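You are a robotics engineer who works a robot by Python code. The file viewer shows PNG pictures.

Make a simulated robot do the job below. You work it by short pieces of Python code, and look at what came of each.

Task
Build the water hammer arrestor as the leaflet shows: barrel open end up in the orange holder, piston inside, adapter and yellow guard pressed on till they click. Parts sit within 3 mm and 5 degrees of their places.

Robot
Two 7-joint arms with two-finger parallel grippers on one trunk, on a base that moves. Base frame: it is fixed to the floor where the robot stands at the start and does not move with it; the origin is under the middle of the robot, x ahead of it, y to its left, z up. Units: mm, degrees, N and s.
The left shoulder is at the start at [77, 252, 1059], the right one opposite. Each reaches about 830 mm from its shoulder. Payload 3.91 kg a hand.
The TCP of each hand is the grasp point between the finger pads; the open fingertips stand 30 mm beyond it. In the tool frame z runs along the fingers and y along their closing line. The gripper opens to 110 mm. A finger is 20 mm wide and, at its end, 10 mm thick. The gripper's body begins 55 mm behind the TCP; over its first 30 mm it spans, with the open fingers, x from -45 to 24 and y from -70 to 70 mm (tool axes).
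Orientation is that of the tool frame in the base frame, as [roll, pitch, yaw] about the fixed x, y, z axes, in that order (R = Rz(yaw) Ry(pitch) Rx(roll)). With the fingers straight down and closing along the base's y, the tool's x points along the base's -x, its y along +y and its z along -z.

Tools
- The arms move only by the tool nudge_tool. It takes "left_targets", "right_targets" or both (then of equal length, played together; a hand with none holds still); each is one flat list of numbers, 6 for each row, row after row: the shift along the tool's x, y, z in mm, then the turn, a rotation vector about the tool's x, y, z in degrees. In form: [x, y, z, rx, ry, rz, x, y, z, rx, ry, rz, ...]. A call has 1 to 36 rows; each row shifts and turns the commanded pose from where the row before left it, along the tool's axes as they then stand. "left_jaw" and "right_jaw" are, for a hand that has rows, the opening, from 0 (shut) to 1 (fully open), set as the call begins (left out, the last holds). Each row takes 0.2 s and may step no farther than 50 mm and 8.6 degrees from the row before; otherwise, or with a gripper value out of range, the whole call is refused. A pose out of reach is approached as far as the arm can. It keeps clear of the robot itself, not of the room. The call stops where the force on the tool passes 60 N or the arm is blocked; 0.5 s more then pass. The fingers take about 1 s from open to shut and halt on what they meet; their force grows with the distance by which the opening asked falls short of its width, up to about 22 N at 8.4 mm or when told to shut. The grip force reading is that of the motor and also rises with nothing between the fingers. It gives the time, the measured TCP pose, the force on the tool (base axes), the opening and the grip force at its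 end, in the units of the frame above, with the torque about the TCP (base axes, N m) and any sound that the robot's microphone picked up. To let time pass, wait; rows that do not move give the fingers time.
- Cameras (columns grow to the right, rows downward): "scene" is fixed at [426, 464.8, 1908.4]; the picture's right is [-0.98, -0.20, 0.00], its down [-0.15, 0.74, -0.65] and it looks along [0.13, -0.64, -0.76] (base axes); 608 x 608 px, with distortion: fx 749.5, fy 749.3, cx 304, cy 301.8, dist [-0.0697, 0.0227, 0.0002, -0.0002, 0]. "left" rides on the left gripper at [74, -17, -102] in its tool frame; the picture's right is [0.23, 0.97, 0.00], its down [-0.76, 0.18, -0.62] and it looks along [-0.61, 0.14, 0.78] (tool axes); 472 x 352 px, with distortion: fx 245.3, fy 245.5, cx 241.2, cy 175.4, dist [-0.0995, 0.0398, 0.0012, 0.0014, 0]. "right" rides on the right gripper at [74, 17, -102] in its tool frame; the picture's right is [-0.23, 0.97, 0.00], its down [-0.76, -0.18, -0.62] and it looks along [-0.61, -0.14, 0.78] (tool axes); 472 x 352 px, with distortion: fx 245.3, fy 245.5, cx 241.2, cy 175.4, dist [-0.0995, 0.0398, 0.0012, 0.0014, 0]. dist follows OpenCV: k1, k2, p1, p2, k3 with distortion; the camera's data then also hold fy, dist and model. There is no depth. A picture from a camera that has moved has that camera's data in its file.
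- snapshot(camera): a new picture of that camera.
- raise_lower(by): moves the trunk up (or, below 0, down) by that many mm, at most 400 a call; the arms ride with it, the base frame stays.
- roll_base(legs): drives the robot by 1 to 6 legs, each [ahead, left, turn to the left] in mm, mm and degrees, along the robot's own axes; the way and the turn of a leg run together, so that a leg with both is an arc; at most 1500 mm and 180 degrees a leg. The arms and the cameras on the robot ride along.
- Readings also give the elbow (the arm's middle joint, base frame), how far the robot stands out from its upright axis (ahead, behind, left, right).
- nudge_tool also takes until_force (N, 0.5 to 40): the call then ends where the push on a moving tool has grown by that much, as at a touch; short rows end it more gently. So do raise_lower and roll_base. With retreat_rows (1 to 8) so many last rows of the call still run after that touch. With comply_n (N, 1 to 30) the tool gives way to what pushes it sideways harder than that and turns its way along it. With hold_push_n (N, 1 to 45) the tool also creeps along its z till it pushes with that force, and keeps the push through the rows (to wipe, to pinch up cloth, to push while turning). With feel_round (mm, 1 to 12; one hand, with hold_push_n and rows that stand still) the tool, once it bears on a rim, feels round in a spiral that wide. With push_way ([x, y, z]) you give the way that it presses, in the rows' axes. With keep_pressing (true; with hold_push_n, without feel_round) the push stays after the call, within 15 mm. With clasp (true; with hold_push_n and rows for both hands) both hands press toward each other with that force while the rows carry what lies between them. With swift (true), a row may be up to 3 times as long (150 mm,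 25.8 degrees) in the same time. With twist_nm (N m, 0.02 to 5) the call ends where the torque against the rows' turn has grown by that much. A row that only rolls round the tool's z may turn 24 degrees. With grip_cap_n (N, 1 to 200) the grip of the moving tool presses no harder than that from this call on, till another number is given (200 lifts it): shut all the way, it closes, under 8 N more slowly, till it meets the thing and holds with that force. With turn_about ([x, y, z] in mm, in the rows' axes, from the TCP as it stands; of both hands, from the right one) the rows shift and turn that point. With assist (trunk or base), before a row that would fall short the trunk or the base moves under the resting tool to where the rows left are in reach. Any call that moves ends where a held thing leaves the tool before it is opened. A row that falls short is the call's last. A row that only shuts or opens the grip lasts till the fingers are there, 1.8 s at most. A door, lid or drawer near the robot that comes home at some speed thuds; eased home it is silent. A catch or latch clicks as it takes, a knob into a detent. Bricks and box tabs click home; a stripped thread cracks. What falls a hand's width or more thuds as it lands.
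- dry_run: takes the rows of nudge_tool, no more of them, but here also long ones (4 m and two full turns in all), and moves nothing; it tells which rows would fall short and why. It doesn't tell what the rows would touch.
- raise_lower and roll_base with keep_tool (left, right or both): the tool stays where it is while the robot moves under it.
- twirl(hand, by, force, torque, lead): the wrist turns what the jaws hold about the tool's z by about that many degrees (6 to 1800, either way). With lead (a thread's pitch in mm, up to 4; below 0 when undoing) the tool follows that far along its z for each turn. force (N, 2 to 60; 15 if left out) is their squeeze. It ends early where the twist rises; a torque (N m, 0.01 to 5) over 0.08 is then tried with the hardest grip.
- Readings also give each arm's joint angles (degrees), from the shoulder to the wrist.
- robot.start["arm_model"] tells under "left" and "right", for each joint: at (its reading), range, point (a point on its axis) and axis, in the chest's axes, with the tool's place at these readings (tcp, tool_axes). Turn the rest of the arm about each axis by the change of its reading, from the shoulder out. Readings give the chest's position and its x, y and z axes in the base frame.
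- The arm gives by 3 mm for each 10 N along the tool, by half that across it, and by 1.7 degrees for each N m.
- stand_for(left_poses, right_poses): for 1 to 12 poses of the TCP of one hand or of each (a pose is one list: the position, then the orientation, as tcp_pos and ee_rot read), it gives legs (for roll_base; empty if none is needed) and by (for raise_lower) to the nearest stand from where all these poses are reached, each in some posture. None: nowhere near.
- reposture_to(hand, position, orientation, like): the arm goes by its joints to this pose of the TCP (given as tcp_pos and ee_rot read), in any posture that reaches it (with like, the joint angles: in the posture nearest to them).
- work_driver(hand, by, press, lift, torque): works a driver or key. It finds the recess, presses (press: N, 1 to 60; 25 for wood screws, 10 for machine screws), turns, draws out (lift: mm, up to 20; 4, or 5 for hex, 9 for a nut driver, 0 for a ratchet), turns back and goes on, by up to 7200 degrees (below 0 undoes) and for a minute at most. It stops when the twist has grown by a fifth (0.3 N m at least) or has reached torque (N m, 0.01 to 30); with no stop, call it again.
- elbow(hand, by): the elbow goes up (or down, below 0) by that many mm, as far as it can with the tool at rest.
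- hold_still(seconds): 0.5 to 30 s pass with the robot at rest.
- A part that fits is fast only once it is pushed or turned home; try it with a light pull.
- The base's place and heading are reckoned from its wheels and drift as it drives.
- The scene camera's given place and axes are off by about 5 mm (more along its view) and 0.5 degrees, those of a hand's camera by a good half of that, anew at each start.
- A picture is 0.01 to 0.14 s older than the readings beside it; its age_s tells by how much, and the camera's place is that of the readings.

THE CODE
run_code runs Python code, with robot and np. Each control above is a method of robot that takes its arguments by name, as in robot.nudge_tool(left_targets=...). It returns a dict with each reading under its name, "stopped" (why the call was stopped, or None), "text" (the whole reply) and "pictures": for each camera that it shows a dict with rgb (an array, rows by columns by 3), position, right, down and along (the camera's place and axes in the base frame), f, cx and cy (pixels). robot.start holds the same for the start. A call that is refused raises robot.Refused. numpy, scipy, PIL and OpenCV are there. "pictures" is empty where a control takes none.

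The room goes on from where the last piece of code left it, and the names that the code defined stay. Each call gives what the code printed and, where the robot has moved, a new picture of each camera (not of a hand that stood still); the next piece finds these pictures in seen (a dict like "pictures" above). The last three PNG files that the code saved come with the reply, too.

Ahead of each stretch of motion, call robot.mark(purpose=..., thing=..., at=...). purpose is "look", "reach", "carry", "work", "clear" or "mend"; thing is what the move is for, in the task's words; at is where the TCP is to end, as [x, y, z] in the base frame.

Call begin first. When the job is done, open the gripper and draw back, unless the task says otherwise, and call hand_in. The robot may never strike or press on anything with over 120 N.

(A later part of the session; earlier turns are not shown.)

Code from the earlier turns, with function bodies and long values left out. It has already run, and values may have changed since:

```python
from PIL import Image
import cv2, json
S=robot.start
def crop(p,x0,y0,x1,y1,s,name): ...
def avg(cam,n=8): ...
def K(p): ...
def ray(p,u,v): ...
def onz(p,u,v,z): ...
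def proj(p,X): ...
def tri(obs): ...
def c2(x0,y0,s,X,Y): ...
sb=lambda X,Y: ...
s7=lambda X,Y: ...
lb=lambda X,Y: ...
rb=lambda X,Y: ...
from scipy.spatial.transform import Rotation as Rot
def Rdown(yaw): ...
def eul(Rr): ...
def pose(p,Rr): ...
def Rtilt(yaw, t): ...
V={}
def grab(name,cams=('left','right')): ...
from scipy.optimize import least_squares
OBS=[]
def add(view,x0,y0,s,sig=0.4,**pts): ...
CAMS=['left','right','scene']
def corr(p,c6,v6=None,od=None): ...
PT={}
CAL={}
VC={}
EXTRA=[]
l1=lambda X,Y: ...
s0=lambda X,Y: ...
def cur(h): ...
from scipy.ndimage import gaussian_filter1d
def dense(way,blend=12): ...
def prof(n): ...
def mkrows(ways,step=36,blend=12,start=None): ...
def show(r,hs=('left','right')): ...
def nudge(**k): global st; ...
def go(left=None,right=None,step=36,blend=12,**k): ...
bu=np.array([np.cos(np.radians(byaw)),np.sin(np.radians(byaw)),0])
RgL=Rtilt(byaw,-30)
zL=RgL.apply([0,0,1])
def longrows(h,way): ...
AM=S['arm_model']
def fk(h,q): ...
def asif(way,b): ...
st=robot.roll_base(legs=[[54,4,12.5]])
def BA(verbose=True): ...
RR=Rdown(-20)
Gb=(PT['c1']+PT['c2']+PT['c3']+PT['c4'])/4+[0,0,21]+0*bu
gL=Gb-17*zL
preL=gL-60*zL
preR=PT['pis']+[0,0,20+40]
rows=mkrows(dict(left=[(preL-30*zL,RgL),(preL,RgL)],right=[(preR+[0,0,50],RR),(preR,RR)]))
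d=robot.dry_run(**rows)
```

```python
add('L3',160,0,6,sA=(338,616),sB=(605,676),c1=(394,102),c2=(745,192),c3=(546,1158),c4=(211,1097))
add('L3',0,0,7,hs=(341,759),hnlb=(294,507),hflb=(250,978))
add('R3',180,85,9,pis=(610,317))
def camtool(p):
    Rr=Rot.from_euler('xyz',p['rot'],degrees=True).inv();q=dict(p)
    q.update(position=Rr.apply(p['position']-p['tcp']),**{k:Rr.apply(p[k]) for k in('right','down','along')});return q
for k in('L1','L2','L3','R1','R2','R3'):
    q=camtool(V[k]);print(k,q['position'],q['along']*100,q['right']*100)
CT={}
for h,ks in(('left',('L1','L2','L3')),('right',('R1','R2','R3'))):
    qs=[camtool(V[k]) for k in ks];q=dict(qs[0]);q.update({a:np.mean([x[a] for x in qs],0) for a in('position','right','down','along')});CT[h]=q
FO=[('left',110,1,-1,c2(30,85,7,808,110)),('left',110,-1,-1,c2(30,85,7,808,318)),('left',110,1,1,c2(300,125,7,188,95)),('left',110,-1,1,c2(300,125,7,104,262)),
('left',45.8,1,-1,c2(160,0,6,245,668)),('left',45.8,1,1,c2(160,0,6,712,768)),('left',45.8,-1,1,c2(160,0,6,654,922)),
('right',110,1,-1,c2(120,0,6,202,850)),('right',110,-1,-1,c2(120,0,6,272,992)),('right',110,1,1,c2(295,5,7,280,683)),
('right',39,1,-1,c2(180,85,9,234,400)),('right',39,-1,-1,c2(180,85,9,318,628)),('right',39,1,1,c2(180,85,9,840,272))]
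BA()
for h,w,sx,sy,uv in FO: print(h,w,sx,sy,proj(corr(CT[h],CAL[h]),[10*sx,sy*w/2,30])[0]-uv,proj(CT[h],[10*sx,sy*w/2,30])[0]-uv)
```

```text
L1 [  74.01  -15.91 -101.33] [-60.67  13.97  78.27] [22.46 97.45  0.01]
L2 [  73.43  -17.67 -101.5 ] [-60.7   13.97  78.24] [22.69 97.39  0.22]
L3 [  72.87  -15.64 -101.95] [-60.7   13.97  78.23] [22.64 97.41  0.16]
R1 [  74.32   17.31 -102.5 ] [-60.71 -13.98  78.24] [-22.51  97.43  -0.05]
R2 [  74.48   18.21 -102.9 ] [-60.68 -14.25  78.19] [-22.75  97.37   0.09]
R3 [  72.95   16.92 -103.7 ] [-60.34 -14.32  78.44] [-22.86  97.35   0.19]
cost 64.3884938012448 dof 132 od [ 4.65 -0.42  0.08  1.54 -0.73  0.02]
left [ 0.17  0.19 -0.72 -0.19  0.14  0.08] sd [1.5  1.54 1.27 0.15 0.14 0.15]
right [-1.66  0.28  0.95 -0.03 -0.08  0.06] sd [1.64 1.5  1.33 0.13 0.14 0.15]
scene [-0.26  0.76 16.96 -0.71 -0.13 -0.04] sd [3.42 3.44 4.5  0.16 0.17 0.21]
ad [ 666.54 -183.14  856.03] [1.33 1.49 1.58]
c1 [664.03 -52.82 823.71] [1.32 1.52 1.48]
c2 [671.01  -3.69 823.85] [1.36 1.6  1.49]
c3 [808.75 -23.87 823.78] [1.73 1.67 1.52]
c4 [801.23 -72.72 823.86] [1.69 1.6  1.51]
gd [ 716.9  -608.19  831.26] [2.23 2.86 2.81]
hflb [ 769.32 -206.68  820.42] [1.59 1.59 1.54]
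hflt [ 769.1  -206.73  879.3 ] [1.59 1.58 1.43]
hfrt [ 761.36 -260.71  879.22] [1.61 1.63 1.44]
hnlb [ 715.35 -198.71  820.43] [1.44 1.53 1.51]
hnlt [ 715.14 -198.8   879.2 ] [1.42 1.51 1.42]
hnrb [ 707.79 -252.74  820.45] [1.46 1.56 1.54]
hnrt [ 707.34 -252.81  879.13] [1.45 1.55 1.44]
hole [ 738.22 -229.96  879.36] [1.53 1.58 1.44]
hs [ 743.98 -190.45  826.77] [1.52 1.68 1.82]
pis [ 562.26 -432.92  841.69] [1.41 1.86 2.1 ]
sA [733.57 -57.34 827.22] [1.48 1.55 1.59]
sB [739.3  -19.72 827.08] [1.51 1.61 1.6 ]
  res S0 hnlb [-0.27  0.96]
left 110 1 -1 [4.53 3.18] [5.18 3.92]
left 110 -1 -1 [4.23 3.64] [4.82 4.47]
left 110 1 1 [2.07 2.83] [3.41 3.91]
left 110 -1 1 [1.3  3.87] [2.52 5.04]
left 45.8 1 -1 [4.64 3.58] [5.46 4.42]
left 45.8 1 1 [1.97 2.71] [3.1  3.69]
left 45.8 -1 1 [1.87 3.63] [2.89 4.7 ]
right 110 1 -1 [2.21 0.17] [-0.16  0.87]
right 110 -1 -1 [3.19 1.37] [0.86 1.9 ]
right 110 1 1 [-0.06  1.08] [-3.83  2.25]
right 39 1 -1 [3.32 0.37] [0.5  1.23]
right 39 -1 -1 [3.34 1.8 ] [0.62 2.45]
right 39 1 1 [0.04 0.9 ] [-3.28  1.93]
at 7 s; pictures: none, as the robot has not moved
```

```python
for h,sg in(('left',-1),('right',1)):
    q=CT[h];q['position']=np.array([73.7,16.9*sg,-102.3]);al=np.array([-.6070,-.1410*sg,.7821]);ri=np.array([-.2263*sg,.9741,0]);al/=np.linalg.norm(al);ri-=al*(ri@al);ri/=np.linalg.norm(ri)
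    q.update(along=al,right=ri,down=np.cross(al,ri))
def fuse(p):
    if 'tcp' not in p or p.get('fused'): return
    Rr=Rot.from_euler('xyz',p['rot'],degrees=True);q=CT[p['cam']]
    p['raw']={k:np.array(p[k]) for k in('position','right','down','along')}
    p['position']=(p['position']+p['tcp']+Rr.apply(q['position']))/2
    for k in('right','down','along'): p[k]=(p[k]+Rr.apply(q[k]))/2
    M=np.stack([p[k] for k in('right','down','along')],1)@np.stack([q[k] for k in('right','down','along')],1).T
    p['R']=Rot.from_matrix(M);p['T']=p['position']-p['R'].apply(q['position']);p['fused']=1
for k,h in(('L0','left'),('R0','right')): V[k]['tcp']=np.array(S[h+'_tcp_pos']);V[k]['rot']=np.array(S[h+'_ee_rot'])
print([ (h,seen[h]['position'],V[h[0].upper()+'3']['position']) for h in('left','right') if h in seen])
for p in V.values(): fuse(p)
_g=grab
def grab(name,cams=('left','right')):
    for c in cams:
        p=avg(c,6);p['cam']=c
        if c!='scene': p['tcp']=np.array(st[c+'_tcp_pos']);p['rot']=np.array(st[c+'_ee_rot']);fuse(p)
        k=c[0].upper()+name;V[k]=p
        VC[k]=corr(p,CAL[c]) if c!='scene' else dict(VC['S0'],rgb=p['rgb'])
def fing(cal,X): return np.concatenate([(proj(corr(CT[h],cal[h]),[10*sx,sy*(w/2+.85),30])[0]-uv)/.9 for h,w,sx,sy,uv in FO])
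EXTRA[:]=[fing];BA();print(fing(CAL,0).reshape(-1,2)*.9)
l3=lambda X,Y:(VC['L3'],)+c2(160,0,6,X,Y); l2=lambda X,Y:(VC['L2'],)+c2(50,0,6,X,Y); r2=lambda X,Y:(VC['R2'],)+c2(295,5,7,X,Y)
# barrel cylinder from silhouette points
sil=[l3(512,125),l3(660,160),l3(465,355),l3(614,392),l3(417,600),l3(556,660),l3(385,780),l3(526,812),l3(358,920),l3(500,940),l3(337,1035),l3(478,1060),r2(1130,190),r2(1192,262),r2(1030,462),r2(1108,480),l2(1008,95),l2(1086,112),l2(928,400),l2(997,420),l1(1000,240),l1(1082,250),s0(300,702),s0(290,759),s0(420,757),s0(440,818)]
rs=[ray(*o) for o in sil]
def f(x):
    a=np.array([700,x[0],x[1]]);u=np.array([1,x[2],x[3]]);u/=np.linalg.norm(u)
    return [(abs((a-o)@np.cross(u,d))/np.linalg.norm(np.cross(u,d))-x[4])/(np.linalg.norm(a-o)/s_[0]['f']) for (o,d),s_ in zip(rs,sil)]
s=least_squares(f,[-33,842,-.145,0,10],loss='soft_l1',f_scale=.5);print('barrel',s.x,np.degrees(s.x[2:4]),np.round(s.fun,1));bx=s.x
zb=bx[1];print('dome',onz(*l3(606,18),zb+3),'open top',onz(*l3(420,1066),zb+bx[4]),'crimp',onz(*l3(455,831),zb+bx[4]))
for X,Y in[(360,738),(350,797),(545,775),(533,835),(447,250),(440,310)]: print('sup',onz(*l3(X,Y),838))
print('pipes',tri([(VC['L1'],429,171),(VC['L2'],361,159)]),tri([(VC['L1'],453,141),(VC['L2'],386,125)]))
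print(V['L3']['T'],V['R3']['T'])
```

```text
[('left', array([ 760.3,  -58.8, 1032.6]), array([ 760.3,  -58.8, 1032.6])), ('right', array([ 495.4, -393.1, 1002.7]), array([ 495.4, -393.1, 1002.7]))]
cost 69.13941929412968 dof 158 od [ 5.37 -1.13  0.09  0.72 -0.15  0.01]
left [ 2.49  2.15 -0.3  -0.16  0.07  0.04] sd [0.42 0.39 0.6  0.13 0.13 0.1 ]
right [-0.37  0.69  0.14 -0.1  -0.06  0.08] sd [0.39 0.4  0.67 0.11 0.1  0.1 ]
scene [-0.35  0.65 12.84 -0.75 -0.19 -0.02] sd [3.38 3.39 2.89 0.15 0.16 0.19]
ad [ 667.77 -181.56  856.04] [0.59 0.52 1.07]
c1 [665.23 -50.82 823.65] [0.55 0.5  0.98]
c2 [672.22  -1.55 823.79] [0.59 0.56 0.98]
c3 [810.36 -21.79 823.72] [0.66 0.59 1.03]
c4 [802.83 -70.77 823.81] [0.62 0.53 1.02]
gd [ 718.52 -607.8   830.71] [1.48 1.69 2.41]
hflb [ 770.83 -205.12  820.44] [0.59 0.58 0.99]
hflt [ 770.63 -205.17  879.42] [0.62 0.56 0.91]
hfrt [ 762.83 -259.35  879.34] [0.68 0.64 0.91]
hnlb [ 716.71 -197.15  820.43] [0.54 0.5  0.95]
hnlt [ 716.5  -197.24  879.3 ] [0.54 0.49 0.89]
hnrb [ 709.09 -251.36  820.48] [0.62 0.52 0.98]
hnrt [ 708.65 -251.41  879.24] [0.63 0.53 0.91]
hole [ 739.66 -228.48  879.48] [0.64 0.59 0.92]
hs [ 745.42 -188.86  826.77] [0.56 0.82 1.39]
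pis [ 563.31 -431.86  841.47] [0.71 0.61 1.54]
sA [734.97 -55.36 827.15] [0.53 0.5  1.1 ]
sB [740.71 -17.62 827.  ] [0.55 0.56 1.12]
  res S0 hnlb [-0.25  0.9 ]
[[ 0.12 -0.5 ]
 [ 0.13  0.12]
 [ 0.1  -0.16]
 [-0.49  1.01]
 [ 0.06 -0.12]
 [ 0.07 -0.36]
 [ 0.13  0.69]
 [-0.61 -0.51]
 [ 0.54  0.67]
 [-0.28 -0.26]
 [ 0.32 -0.33]
 [ 0.53  1.09]
 [-0.22 -0.43]]
barrel [-30.86 844.48  -0.15   0.02   9.21] [-8.62  1.31] [ 0.3  0.2  0.5  0.4  0.4 -0.2 -0.1 -0.1 -0.  -0.1 -0.2  0.2 -0.2 -0.9
 -0.2 -0.6 -0.3  0.1 -0.6  0.5 -0.2  0.2  0.3 -1.  -1.8 -0.2]
dome [663.45 -26.39 847.48] open top [792.25 -43.25 853.7 ] crimp [763.1 -40.3 853.7]
sup [751.76 -51.9  838.  ]
sup [759.46 -52.89 838.  ]
sup [755.23 -27.24 838.  ]
sup [763.22 -28.4  838.  ]
sup [689.33 -43.64 838.  ]
sup [696.89 -44.15 838.  ]
pipes (array([801.42, 195.07, 957.87]), [0.7, 0.7]) (array([739.32, 189.83, 973.44]), [0.9, 0.9])
[774.94 -44.39 907.53] [ 559.09 -433.57  899.86]
at 7 s; pictures: none, as the robot has not moved
```

```python
from scipy.ndimage import map_coordinates
def edge(p,uv,n,w=2.5,along=1.0):
    t=np.arange(-w-1,w+1.01,.1);tn=np.array([-n[1],n[0]]);im=p['rgb'].astype(float)
    pr=np.mean([[map_coordinates(im[...,c],[uv[1]+t*n[1]+a*tn[1],uv[0]+t*n[0]+a*tn[0]],order=1,mode='nearest') for c in range(3)] for a in(-along,0,along)],0)
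    g=np.linalg.norm(gaussian_filter1d(pr,5,axis=1,order=1),axis=0)*10;g[np.abs(t)>w]=0;i=g.argmax();return uv+t[i]*n,g[i]
def silpts(p,a,u,r,ss,sides=(1,-1),w=2.5,gmin=8):
    out=[]
    for s_ in ss:
        c=a+u*s_;v=p['position']-c;v-=u*(v@u);D=np.linalg.norm(v);v/=D;n=np.cross(u,v)
        for sg in sides:
            e=v*r/D+sg*n*np.sqrt(1-(r/D)**2);X=c+r*e;q=proj(p,[X,X+u]);tn=q[1]-q[0];tn/=np.linalg.norm(tn)
            if not(3<q[0][0]<p['rgb'].shape[1]-4 and 3<q[0][1]<p['rgb'].shape[0]-4):continue
            uv,g=edge(p,q[0],np.array([-tn[1],tn[0]]),w)
            if g>gmin: out.append((p,*uv))
    return out
def circ(c,r,ang,u=np.array([0,0,1.])):
    e1=np.array([1.,0,0])-u*u[0];e1/=np.linalg.norm(e1);e2=np.cross(u,e1);a=np.radians(np.atleast_1d(ang))
    return np.array(c)+r*(np.outer(np.cos(a),e1)+np.outer(np.sin(a),e2))
def circpts(p,c,r,angs,w=2,gmin=8):
    out=[]
    for a in angs:
        q=proj(p,circ(c,r,[a,a+1]));tn=q[1]-q[0];tn/=np.linalg.norm(tn);uv,g=edge(p,q[0],np.array([-tn[1],tn[0]]),w,.5)
        if g>gmin: out.append((p,*uv))
    return out
def overlay(p,box,s,name,curves=(),pts=()):
    x0,y0,x1,y1=box;im=np.array(Image.fromarray(p['rgb']).crop(box).resize((int((x1-x0)*s),int((y1-y0)*s)),Image.BICUBIC))
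    cols=[(0,255,255),(255,0,255),(0,255,0),(255,255,0),(80,120,255)]
    for i,C in enumerate(curves):
        for q in proj(p,C): cv2.circle(im,(int((q[0]+.5-x0)*s),int((q[1]+.5-y0)*s)),1,cols[i%5],-1)
    for o in pts:
        if o[0] is p: cv2.circle(im,(int((o[1]+.5-x0)*s),int((o[2]+.5-y0)*s)),2,(255,0,0),-1)
    Image.fromarray(im).save(name)
a0=np.array([700,-30.9,844.5])
sil=silpts(VC['L3'],a0,bu,9.3,list(range(-20,56,3))+list(range(70,88,3)))
for k in('L1','L2','R2','S0'): sil+=silpts(VC[k],a0,bu,9.3,list(range(-20,56,4))+list(range(70,88,4)),w=1.5)
rs=[ray(*o) for o in sil]
s=least_squares(f,[-33,842,-.145,0,10],loss='soft_l1',f_scale=.3);print('barrel',s.x,np.degrees(s.x[2:4]),np.std(s.fun),len(sil));bx=s.x
hp=sum([circpts(VC[k],PT['hole'],10.3,range(0,360,15),1.5) for k in('L1','L2','R1','S0')],[])
def fc(x,pts): return [np.linalg.norm(onz(*o,x[2])-x[:3])-x[3] for o in pts]
s=least_squares(fc,list(PT['hole'])+[10],args=(hp,),loss='soft_l1',f_scale=.3);print('hole',s.x,np.std(s.fun));hx=s.x
c=PT['pis']
overlay(VC['R3'],(225,90,270,140),20,'a.png',[circ([c[0],c[1],z],r_,range(0,360,6)) for z,r_ in((c[2],6.5),(c[2]-1.2,7.7),(820.5,7))])
print('piston r',np.linalg.norm(onz(VC['R3'],*c2(180,85,9,513,300),840.5)-onz(VC['R3'],*c2(180,85,9,707,300),840.5))/2)
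def chest():
    return np.array(st['chest position'],float),np.array(st['chest axes'],float).T
def sim(h,q,way,start=None):
    c,M=chest();q=np.array(q,float);t,Q,sl=dense([start or cur(h)]+way,0);out=[]
    for i in list(range(0,len(t),10))+[len(t)-1]:
        for it in range(3):
            p,Rr,pts=fk(h,q);e=np.r_[M.T@(Q[i]-c)-p,200*Rot.from_matrix(M.T@sl(t[i]).as_matrix()@Rr.T).as_rotvec()]
            J=np.zeros((6,7))
            for j in range(7):
                q2=q.copy();q2[j]+=.1;p2,R2_,_=fk(h,q2);J[:,j]=np.r_[p2-p,200*Rot.from_matrix(R2_@Rr.T).as_rotvec()]/.1
            q+=np.linalg.pinv(J)@e
        out.append((q.copy(),M@fk(h,q)[2][3]+c))
    return out
print('past',sim('left',AM['left']['at'],[cur('left')],start=(V['L2']['T'],V['L2']['R']))[-1])
RiL=Rtilt(-65,60);overL=PT['hole']+[0,0,92]-17*RiL.apply([0,0,1])
for q,e in sim('left',st['left_joint angles'],[(gL+[0,0,4],RgL),(gL+[0,0,50],RgL),(overL,RiL),(overL-[0,0,70],RiL)])[::5]: print(np.round(q),np.round(e))
```

```text
barrel [-30.7  844.3   -0.15  -0.     9.16] [-8.52 -0.2 ] 0.5010223552707495 248
hole [ 739.69 -228.3   879.9    10.87] 0.2720579220317883
piston r 7.710921329824679
past (array([ 120.05,   -1.11,  -82.75,   59.66,  -70.03,  111.73, -119.85]), array([ 699.93,  198.47, 1048.38]))
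[ 127.   -1.  -95.   60.  -59.  105. -123.] [ 699.  199. 1082.]
[ 124.    3.  -97.   69.  -60.   99. -119.] [ 702.  220. 1062.]
[ 127.    3.  -95.   71.  -58.  101. -117.] [ 702.  223. 1081.]
[ 128.    4.  -94.   75.  -61.   97. -119.] [ 701.  226. 1091.]
[ 130.    4.  -93.   79.  -65.   92. -120.] [ 701.  229. 1099.]
[ 131.    5.  -92.   83.  -70.   87. -121.] [ 700.  232. 1106.]
[ 132.    5.  -91.   88.  -75.   82. -122.] [ 699.  235. 1111.]
[ 132.    6.  -90.   91.  -80.   77. -123.] [ 699.  238. 1115.]
[ 133.    6.  -90.   95.  -85.   72. -123.] [ 698.  240. 1117.]
[ 133.    6.  -90.   98.  -92.   67. -123.] [ 698.  242. 1119.]
[ 133.    7.  -91.  101.  -99.   62. -123.] [ 698.  244. 1118.]
[ 132.    7.  -91.  104. -106.   57. -122.] [ 699.  244. 1115.]
[ 131.    7.  -92.  105. -115.   53. -121.] [ 700.  244. 1110.]
[ 130.    6.  -92.  107. -124.   49. -121.] [ 701.  242. 1100.]
[ 127.    6.  -92.  107. -134.   45. -120.] [ 702.  240. 1087.]
[ 121.    6.  -95.  107. -142.   44. -118.] [ 703.  239. 1049.]
at 7 s; pictures: a.png
```

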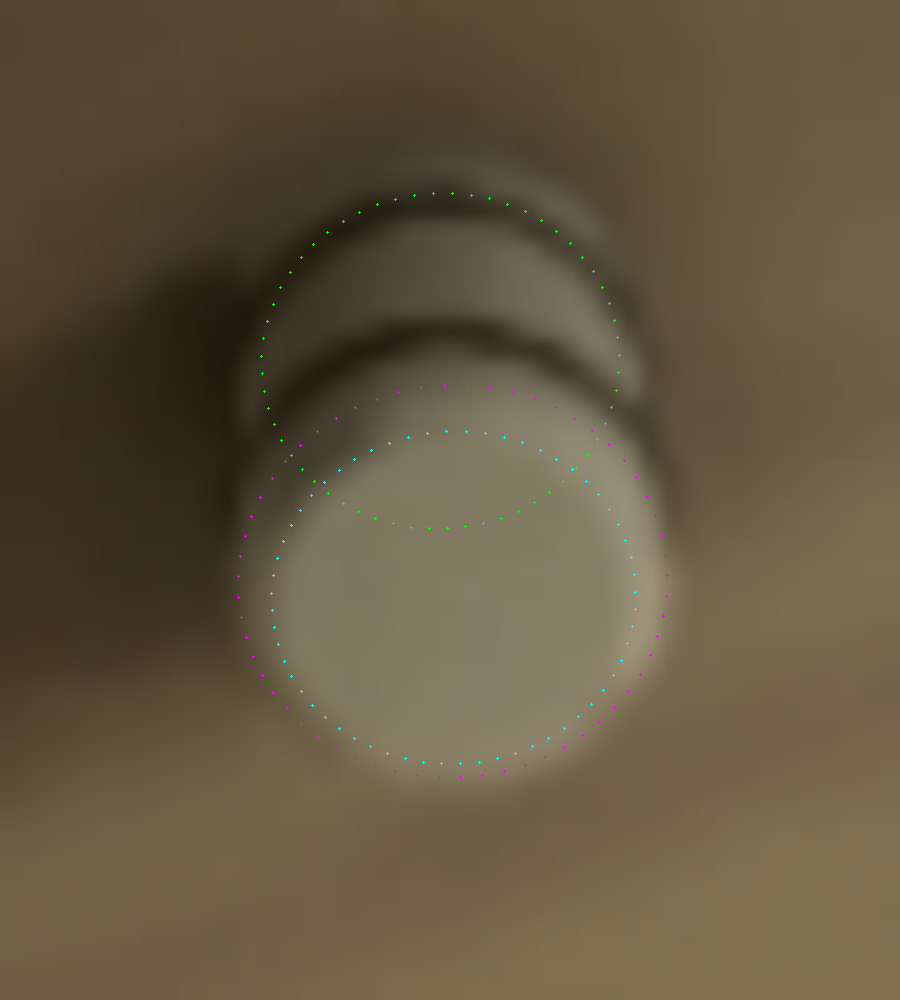

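```python
def cur(h):
    p=dict(robot.snapshot(camera=h)['pictures'][h]);p.update(cam=h,tcp=np.array(st[h+'_tcp_pos']),rot=np.array(st[h+'_ee_rot']));fuse(p);return p['T'],p['R']
byaw=-8.35; bu=np.array([np.cos(np.radians(byaw)),np.sin(np.radians(byaw)),0])
RgL=Rtilt(byaw,-30); zL=RgL.apply([0,0,1])
Gb=np.array([700,-30.7,844.3])+40*bu; gL=Gb-19*zL
gR=np.array([562.6,-431.3,863.5])
robot.mark(purpose="reach",thing="barrel (left hand) and piston (right hand)",at=list(map(float,gL)))
go(left=[(gL,RgL)],right=[(gR,RR)],step=16)
print(gL,gR)
grab('4')
crop(V['L4'],160,0,320,200,6,'a.png');crop(V['R4'],180,85,310,195,9,'c.png')
print(V['L4']['T'],V['R4']['T'])
```

```text
time_s: 8.2
left_tcp_pos: [748.3, -39.1, 859.4]
left_ee_rot: [-179.9, -29.9, 171.6]
left_wrist_force: [0.2, 0.3, 0.0]
left_moment: [0.0, 0.01, -0.01]
left_gripper_width: 45.8
left_finger_force: 0.1
left_joint angles: [122.7, 2.5, -96.9, 68.9, -61.4, 98.7, -119.7]
left_elbow: [703.9, 220.3, 1057.7]
right_tcp_pos: [562.3, -433.8, 863.0]
right_ee_rot: [-179.7, -0.3, 160.2]
right_wrist_force: [0.3, 0.4, -0.1]
right_moment: [0.02, 0.01, 0.01]
right_gripper_width: 39.0
right_finger_force: 0.0
right_joint angles: [-11.0, 72.5, 49.6, 140.2, -94.6, 103.1, -125.2]
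right_elbow: [302.6, -581.3, 986.9]
left joints allow a turn about the tool's z of: [50.0, -240.0]
right joints allow a turn about the tool's z of: [290.0, -40.0]
chest position: [343.8, -5.2, 1069.2]
[748.98 -37.89 860.75] [ 562.6 -431.3  863.5]
[748.63 -38.71 858.97] [ 562.49 -432.94  863.14]
at 8 s; pictures: scene, right, left, a.png, c.png
```

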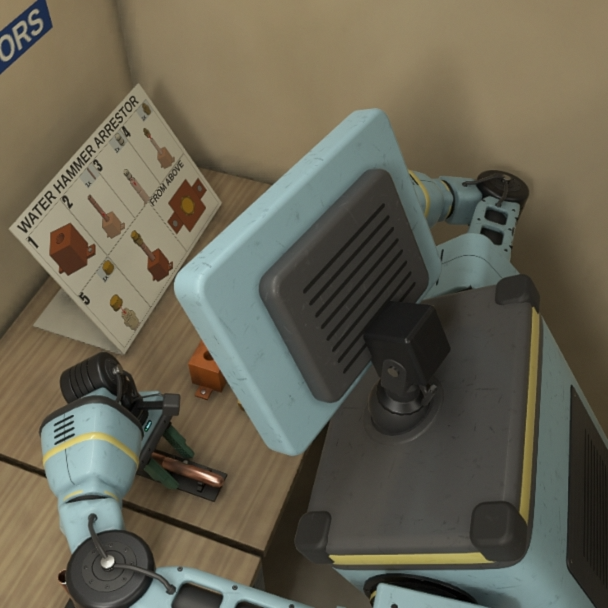

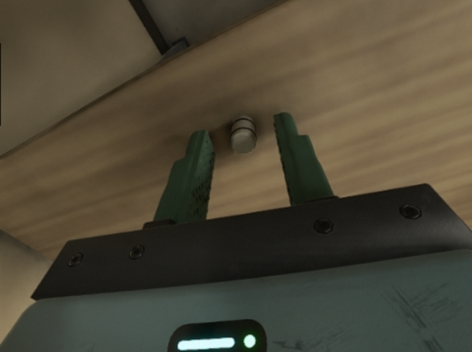

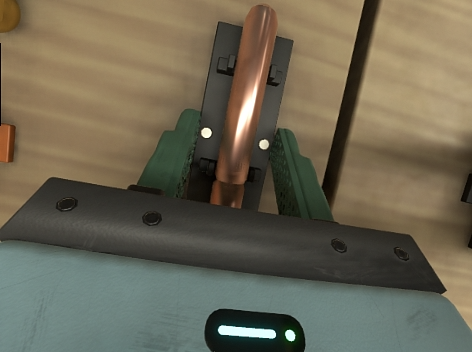

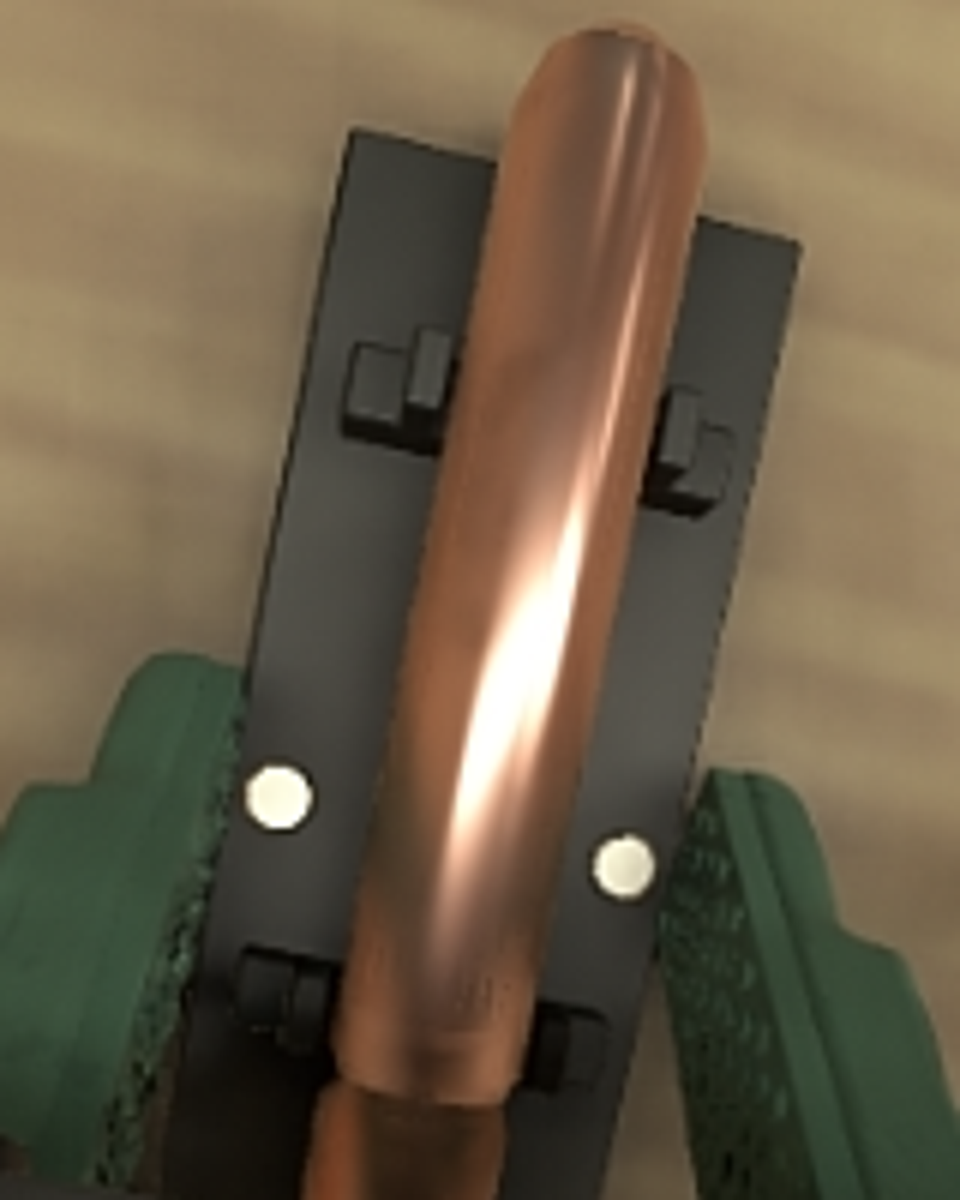

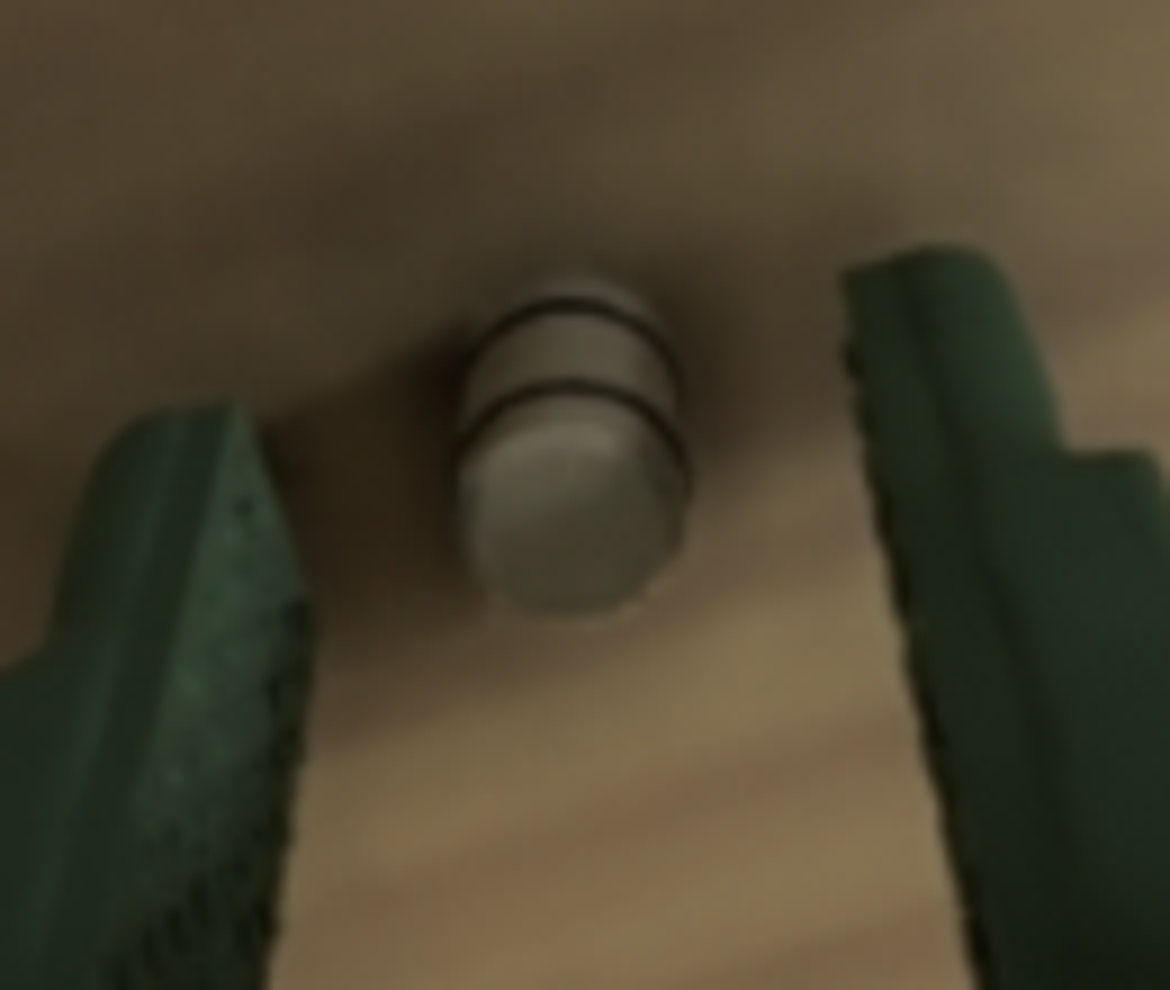

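```python
add('L4',160,0,6,sA=(278,797),sB=(624,867),c1=(351,127),c2=(804,242))
add('R4',180,85,9,pis=(572,535))
BA()
def totool(k,X): return V[k]['R'].inv().apply(np.array(X)-V[k]['T'])
def toolpose(k):
    p=VC[k];q=corr(CT[p['cam']],CAL[p['cam']]);ks=('right','down','along')
    Rr=Rot.from_matrix(np.stack([p[a] for a in ks],1)@np.stack([q[a] for a in ks],1).T);return p['position']-Rr.apply(q['position']),Rr
def totool(k,X):
    T,Rr=toolpose(k);return Rr.inv().apply(np.array(X)-T)
sil=silpts(VC['L3'],a0,bu,9.3,list(range(-20,56,3))+list(range(70,88,3)))+silpts(VC['L4'],a0,bu,9.3,list(range(-20,56,3)))
for k in('L1','L2','R2','S0'): sil+=silpts(VC[k],a0,bu,9.3,list(range(-20,56,4))+list(range(70,88,4)),w=1.5)
rs=[ray(*o) for o in sil]
s=least_squares(f,[-33,842,-.145,0,10],loss='soft_l1',f_scale=.3);print('barrel',s.x,np.degrees(s.x[2:4]),np.std(s.fun),len(sil));bx=s.x
print(toolpose('L4')[0],toolpose('R4')[0])
print('barrel in tool',totool('L4',np.array([700,bx[0],bx[1]])+40*bu),'piston in tool',totool('R4',PT['pis']))
c=PT['pis']
overlay(VC['R4'],(222,108,267,158),20,'a.png',[circ([c[0],c[1],z],r_,range(0,360,6)) for z,r_ in((c[2],6.5),(c[2]-1.5,7.7),(820.5,6.5),(822,7.7))])
```

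```text
cost 75.92627888366911 dof 168 od [ 5.44 -1.14  0.09  0.65 -0.52  0.03]
left [ 2.47  2.42 -0.28 -0.06  0.07  0.03] sd [0.39 0.36 0.59 0.11 0.12 0.1 ]
right [-0.24  0.75 -0.07 -0.09 -0.09  0.03] sd [0.38 0.39 0.66 0.11 0.1  0.1 ]
scene [-0.43  0.87 12.12 -0.73 -0.16 -0.07] sd [3.37 3.39 2.71 0.15 0.16 0.19]
ad [ 667.32 -181.8   856.1 ] [0.54 0.47 1.03]
c1 [664.62 -50.98 823.66] [0.46 0.39 0.86]
c2 [671.59  -1.72 823.79] [0.49 0.45 0.87]
c3 [809.81 -21.92 823.7 ] [0.57 0.52 0.92]
c4 [802.3  -70.9  823.78] [0.53 0.46 0.91]
gd [ 718.19 -607.77  831.36] [1.47 1.64 2.34]
hflb [ 770.39 -205.25  820.48] [0.54 0.52 0.92]
hflt [ 770.19 -205.3   879.47] [0.57 0.5  0.85]
hfrt [ 762.44 -259.48  879.4 ] [0.64 0.6  0.86]
hnlb [ 716.25 -197.37  820.48] [0.48 0.44 0.87]
hnlt [ 716.07 -197.42  879.37] [0.49 0.43 0.84]
hnrb [ 708.65 -251.57  820.53] [0.57 0.47 0.91]
hnrt [ 708.23 -251.61  879.31] [0.59 0.48 0.85]
hole [ 739.26 -228.64  879.54] [0.6  0.55 0.86]
hs [ 744.99 -189.1   826.7 ] [0.51 0.78 1.36]
pis [ 562.92 -432.18  842.13] [0.68 0.57 1.42]
sA [734.46 -55.53 826.95] [0.42 0.38 1.02]
sB [740.12 -17.85 826.79] [0.43 0.44 1.04]
  res S0 hnlb [-0.27  0.91]
barrel [-31.09 844.16  -0.15  -0.01   9.26] [-8.38 -0.29] 0.5267037063108725 295
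[749.03 -38.68 858.93] [ 562.59 -432.49  863.06]
barrel in tool [ 0.97  0.4  17.6 ] piston in tool [-0.28  0.53 20.92]
at 8 s; pictures: a.png
```

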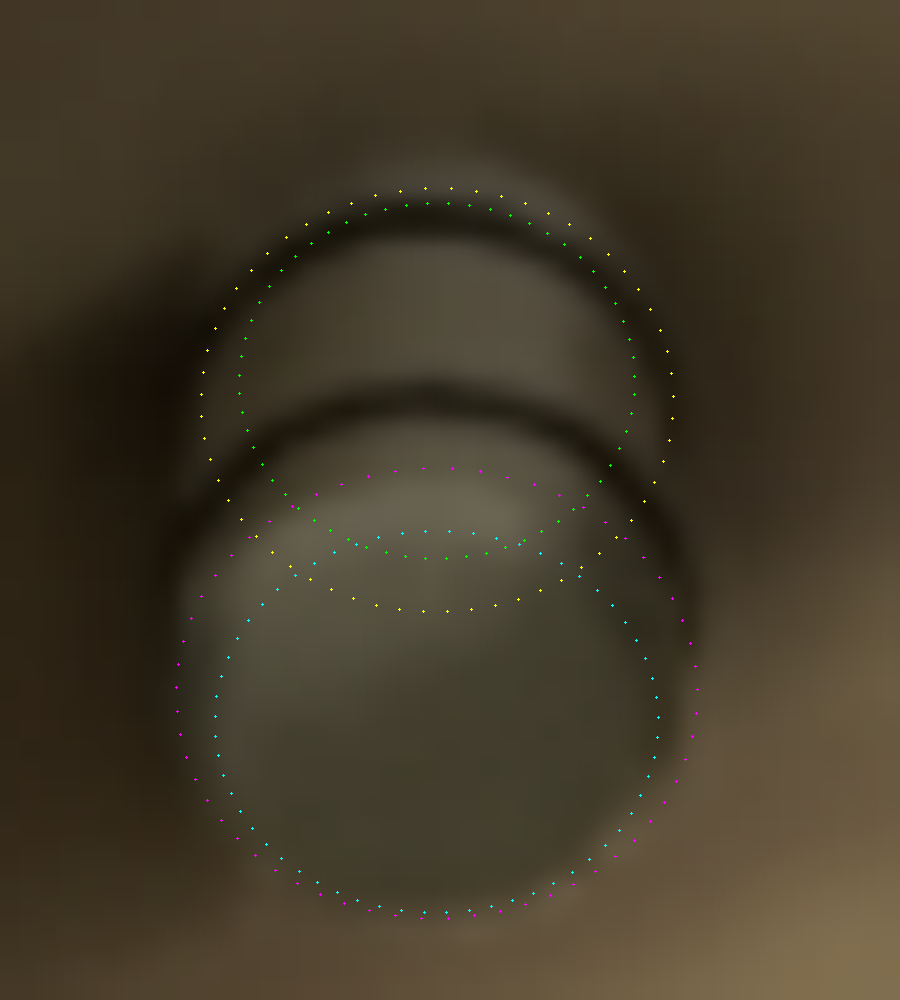

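```python
nudge(left_targets=[0,0,-1,0,0,0],right_targets=[0]*6,left_jaw=0,right_jaw=0)
grab('5')
crop(V['L5'],160,0,320,200,5,'a.png');crop(V['R5'],200,95,290,185,11,'c.png')
RiL=Rtilt(-65,60);overL=PT['hole']+[0,0,78+14]-18.5*RiL.apply([0,0,1])
RF=Rdown(-8.3);waitR=np.array([690,-345,1010.])
pl,_=cur('left');pr,_=cur('right')
rows=mkrows(dict(left=[(pl+[0,0,75],RgL),(overL+[-5,45,22],Rtilt(-55,45)),(overL,RiL)],right=[(pr+[0,0,70],RR),(waitR,RF)]),step=42)
print(len(rows['left_targets'])//6,robot.dry_run(**rows)['text'])
q=corr(CT['right'],CAL['right'])
print(proj(q,RF.inv().apply(np.array([PT['hole'],PT['hole']+[0,0,14],PT['hole']+[0,0,80],PT['ad']])-waitR)))
```

```text
time_s: 8.8
left_tcp_pos: [750.2, -38.5, 860.0]
left_ee_rot: [-179.9, -29.9, 171.6]
left_wrist_force: [-0.5, 0.2, -0.3]
left_moment: [0.02, 0.01, 0.02]
left_gripper_width: 18.2
left_finger_force: 22.5
left_joint angles: [122.8, 2.5, -96.9, 68.9, -61.3, 98.8, -119.6]
left_elbow: [702.9, 220.6, 1059.2]
right_tcp_pos: [562.3, -433.7, 862.9]
right_ee_rot: [-179.7, -0.2, 159.8]
right_wrist_force: [-0.1, 0.1, 0.8]
right_moment: [0.02, 0.0, 0.0]
right_gripper_width: 14.6
right_finger_force: 22.4
right_joint angles: [-11.0, 72.5, 49.5, 140.2, -94.6, 103.1, -124.9]
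right_elbow: [302.6, -581.3, 986.9]
left joints allow a turn about the tool's z of: [50.0, -240.0]
right joints allow a turn about the tool's z of: [290.0, -40.0]
chest position: [343.8, -5.2, 1069.2]
19 every row is in reach
[[371.51  89.04]
 [377.85  94.22]
 [418.05 127.67]
 [410.35 -16.84]]
at 9 s; pictures: scene, right, left, a.png, c.png
```

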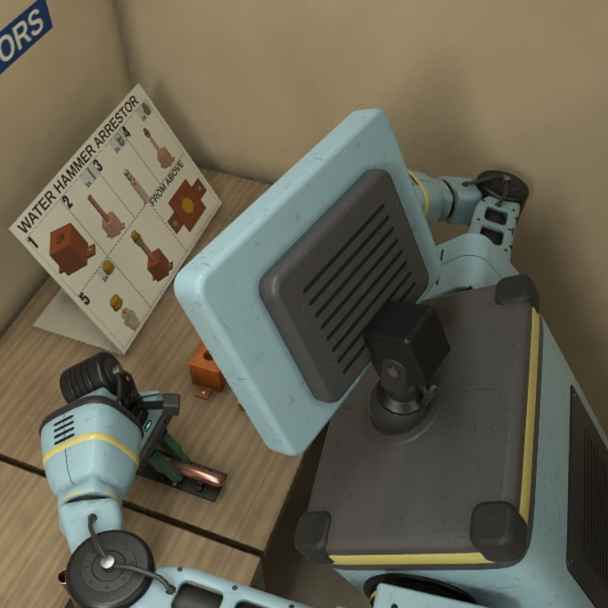

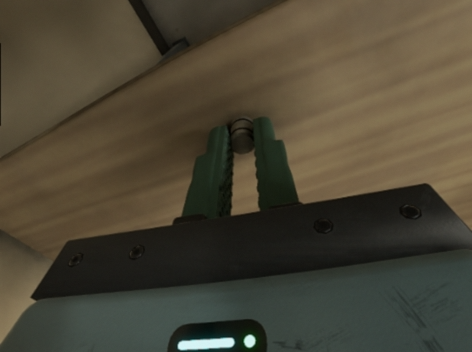

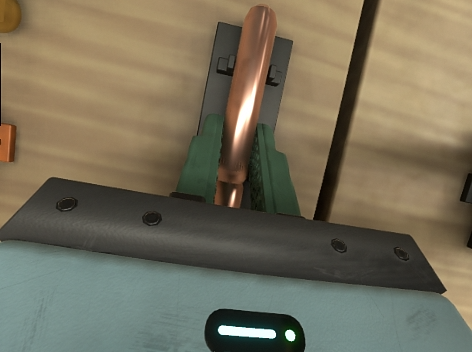

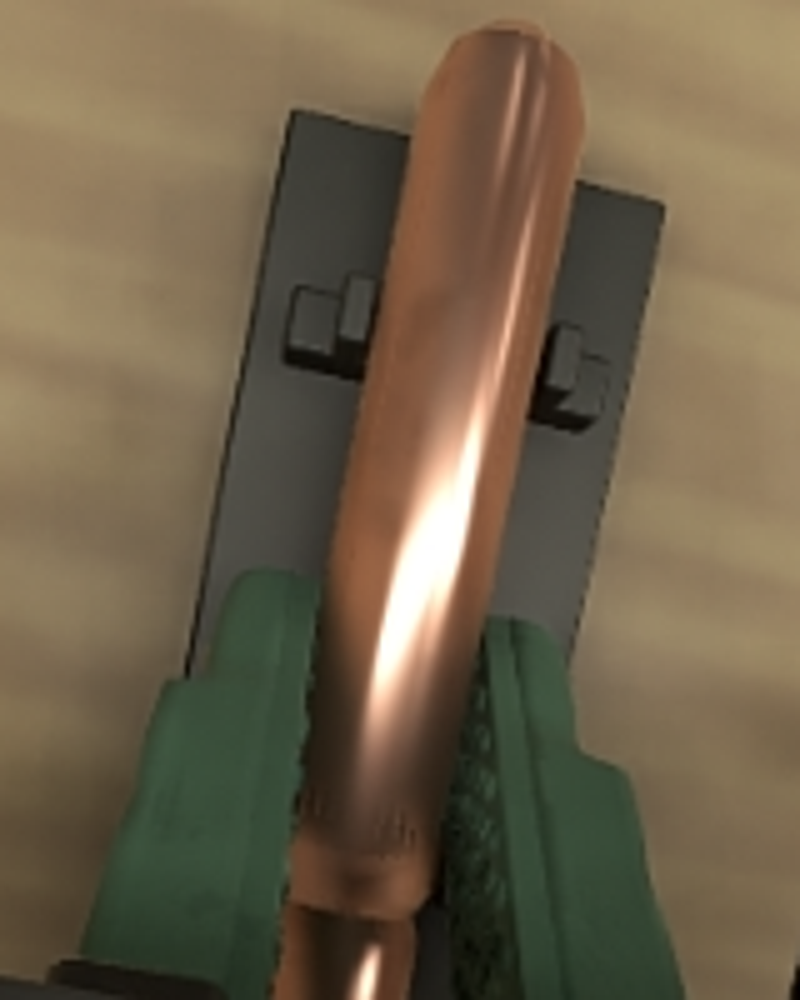

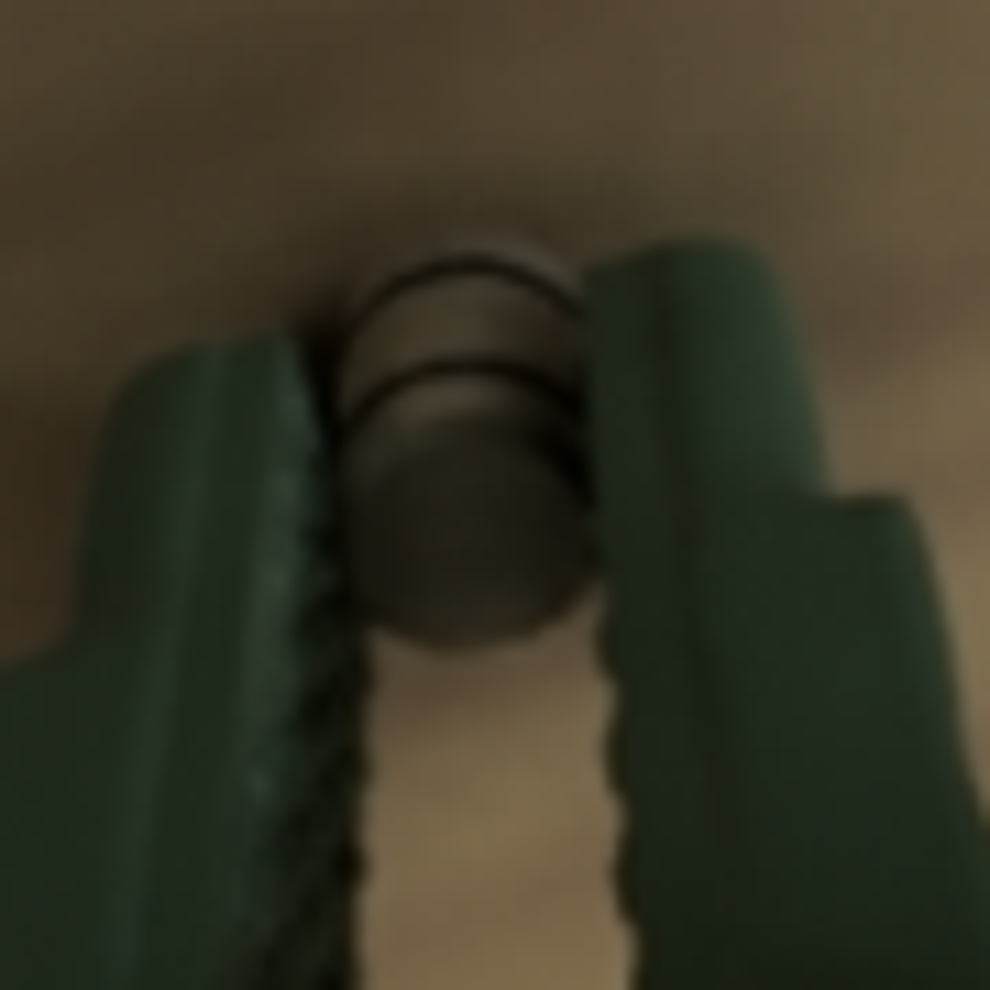

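```python
ub=np.array([np.cos(np.radians(30)),0,.5]);tipT=np.array([1,0,18.6])+78*ub
waitR=np.array([690,-355,1005.])
wayL=[(pl+[0,0,75],RgL),(overL+[-5,45,25],Rtilt(-55,45)),(overL,RiL)]
t,Q,sl=dense([cur('left')]+wayL);T_=Q+sl(t).apply(tipT);print(np.round(T_[::50]))
near=np.linalg.norm(T_[:,:2]-PT['hole'][:2],axis=1)<55;print('min tip z near holder',T_[near,2].min())
if T_[near,2].min()>890 and T_[75:,2].min()>885:
    robot.mark(purpose="carry",thing="barrel (left hand) and piston (right hand)",at=list(map(float,overL)))
    go(left=wayL,right=[(pr+[0,0,70],RR),(waitR,RF)],step=42)
    grab('6',('left','right','scene'))
    crop(V['L6'],160,0,340,200,5,'a.png');crop(V['R6'],320,30,472,200,7,'b.png')
```

```text
[[ 663.  -25.  844.]
 [ 662.  -25.  894.]
 [ 663.  -30.  917.]
 [ 665.  -39.  914.]
 [ 668.  -49.  910.]
 [ 673.  -60.  907.]
 [ 679.  -73.  905.]
 [ 686.  -87.  904.]
 [ 693. -101.  905.]
 [ 702. -118.  906.]
 [ 710. -135.  909.]
 [ 719. -153.  914.]
 [ 727. -177.  911.]
 [ 735. -209.  899.]]
min tip z near holder 892.6221153882927
time_s: 13.1
left_tcp_pos: [732.7, -213.7, 981.4]
left_ee_rot: [179.7, 60.2, 114.8]
left_wrist_force: [-0.2, 0.8, -0.5]
left_moment: [0.0, 0.01, -0.04]
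left_gripper_width: 18.0
left_finger_force: 22.0
left_joint angles: [128.0, 6.2, -92.4, 107.2, -134.6, 44.5, -119.4]
left_elbow: [703.0, 242.0, 1091.3]
right_tcp_pos: [691.0, -354.4, 1005.3]
right_ee_rot: [179.9, 0.4, 171.6]
right_wrist_force: [0.1, 0.4, 0.6]
right_moment: [0.03, -0.01, -0.01]
right_gripper_width: 14.6
right_finger_force: 22.1
right_joint angles: [-8.7, 113.8, 57.3, 118.9, -68.1, 92.7, -125.8]
right_elbow: [457.2, -554.4, 1166.8]
left joints allow a turn about the tool's z of: [120.0, -200.0]
right joints allow a turn about the tool's z of: [320.0, -40.0]
chest position: [342.1, -4.6, 1071.2]
at 13 s; pictures: scene, right, left, a.png, b.png
```

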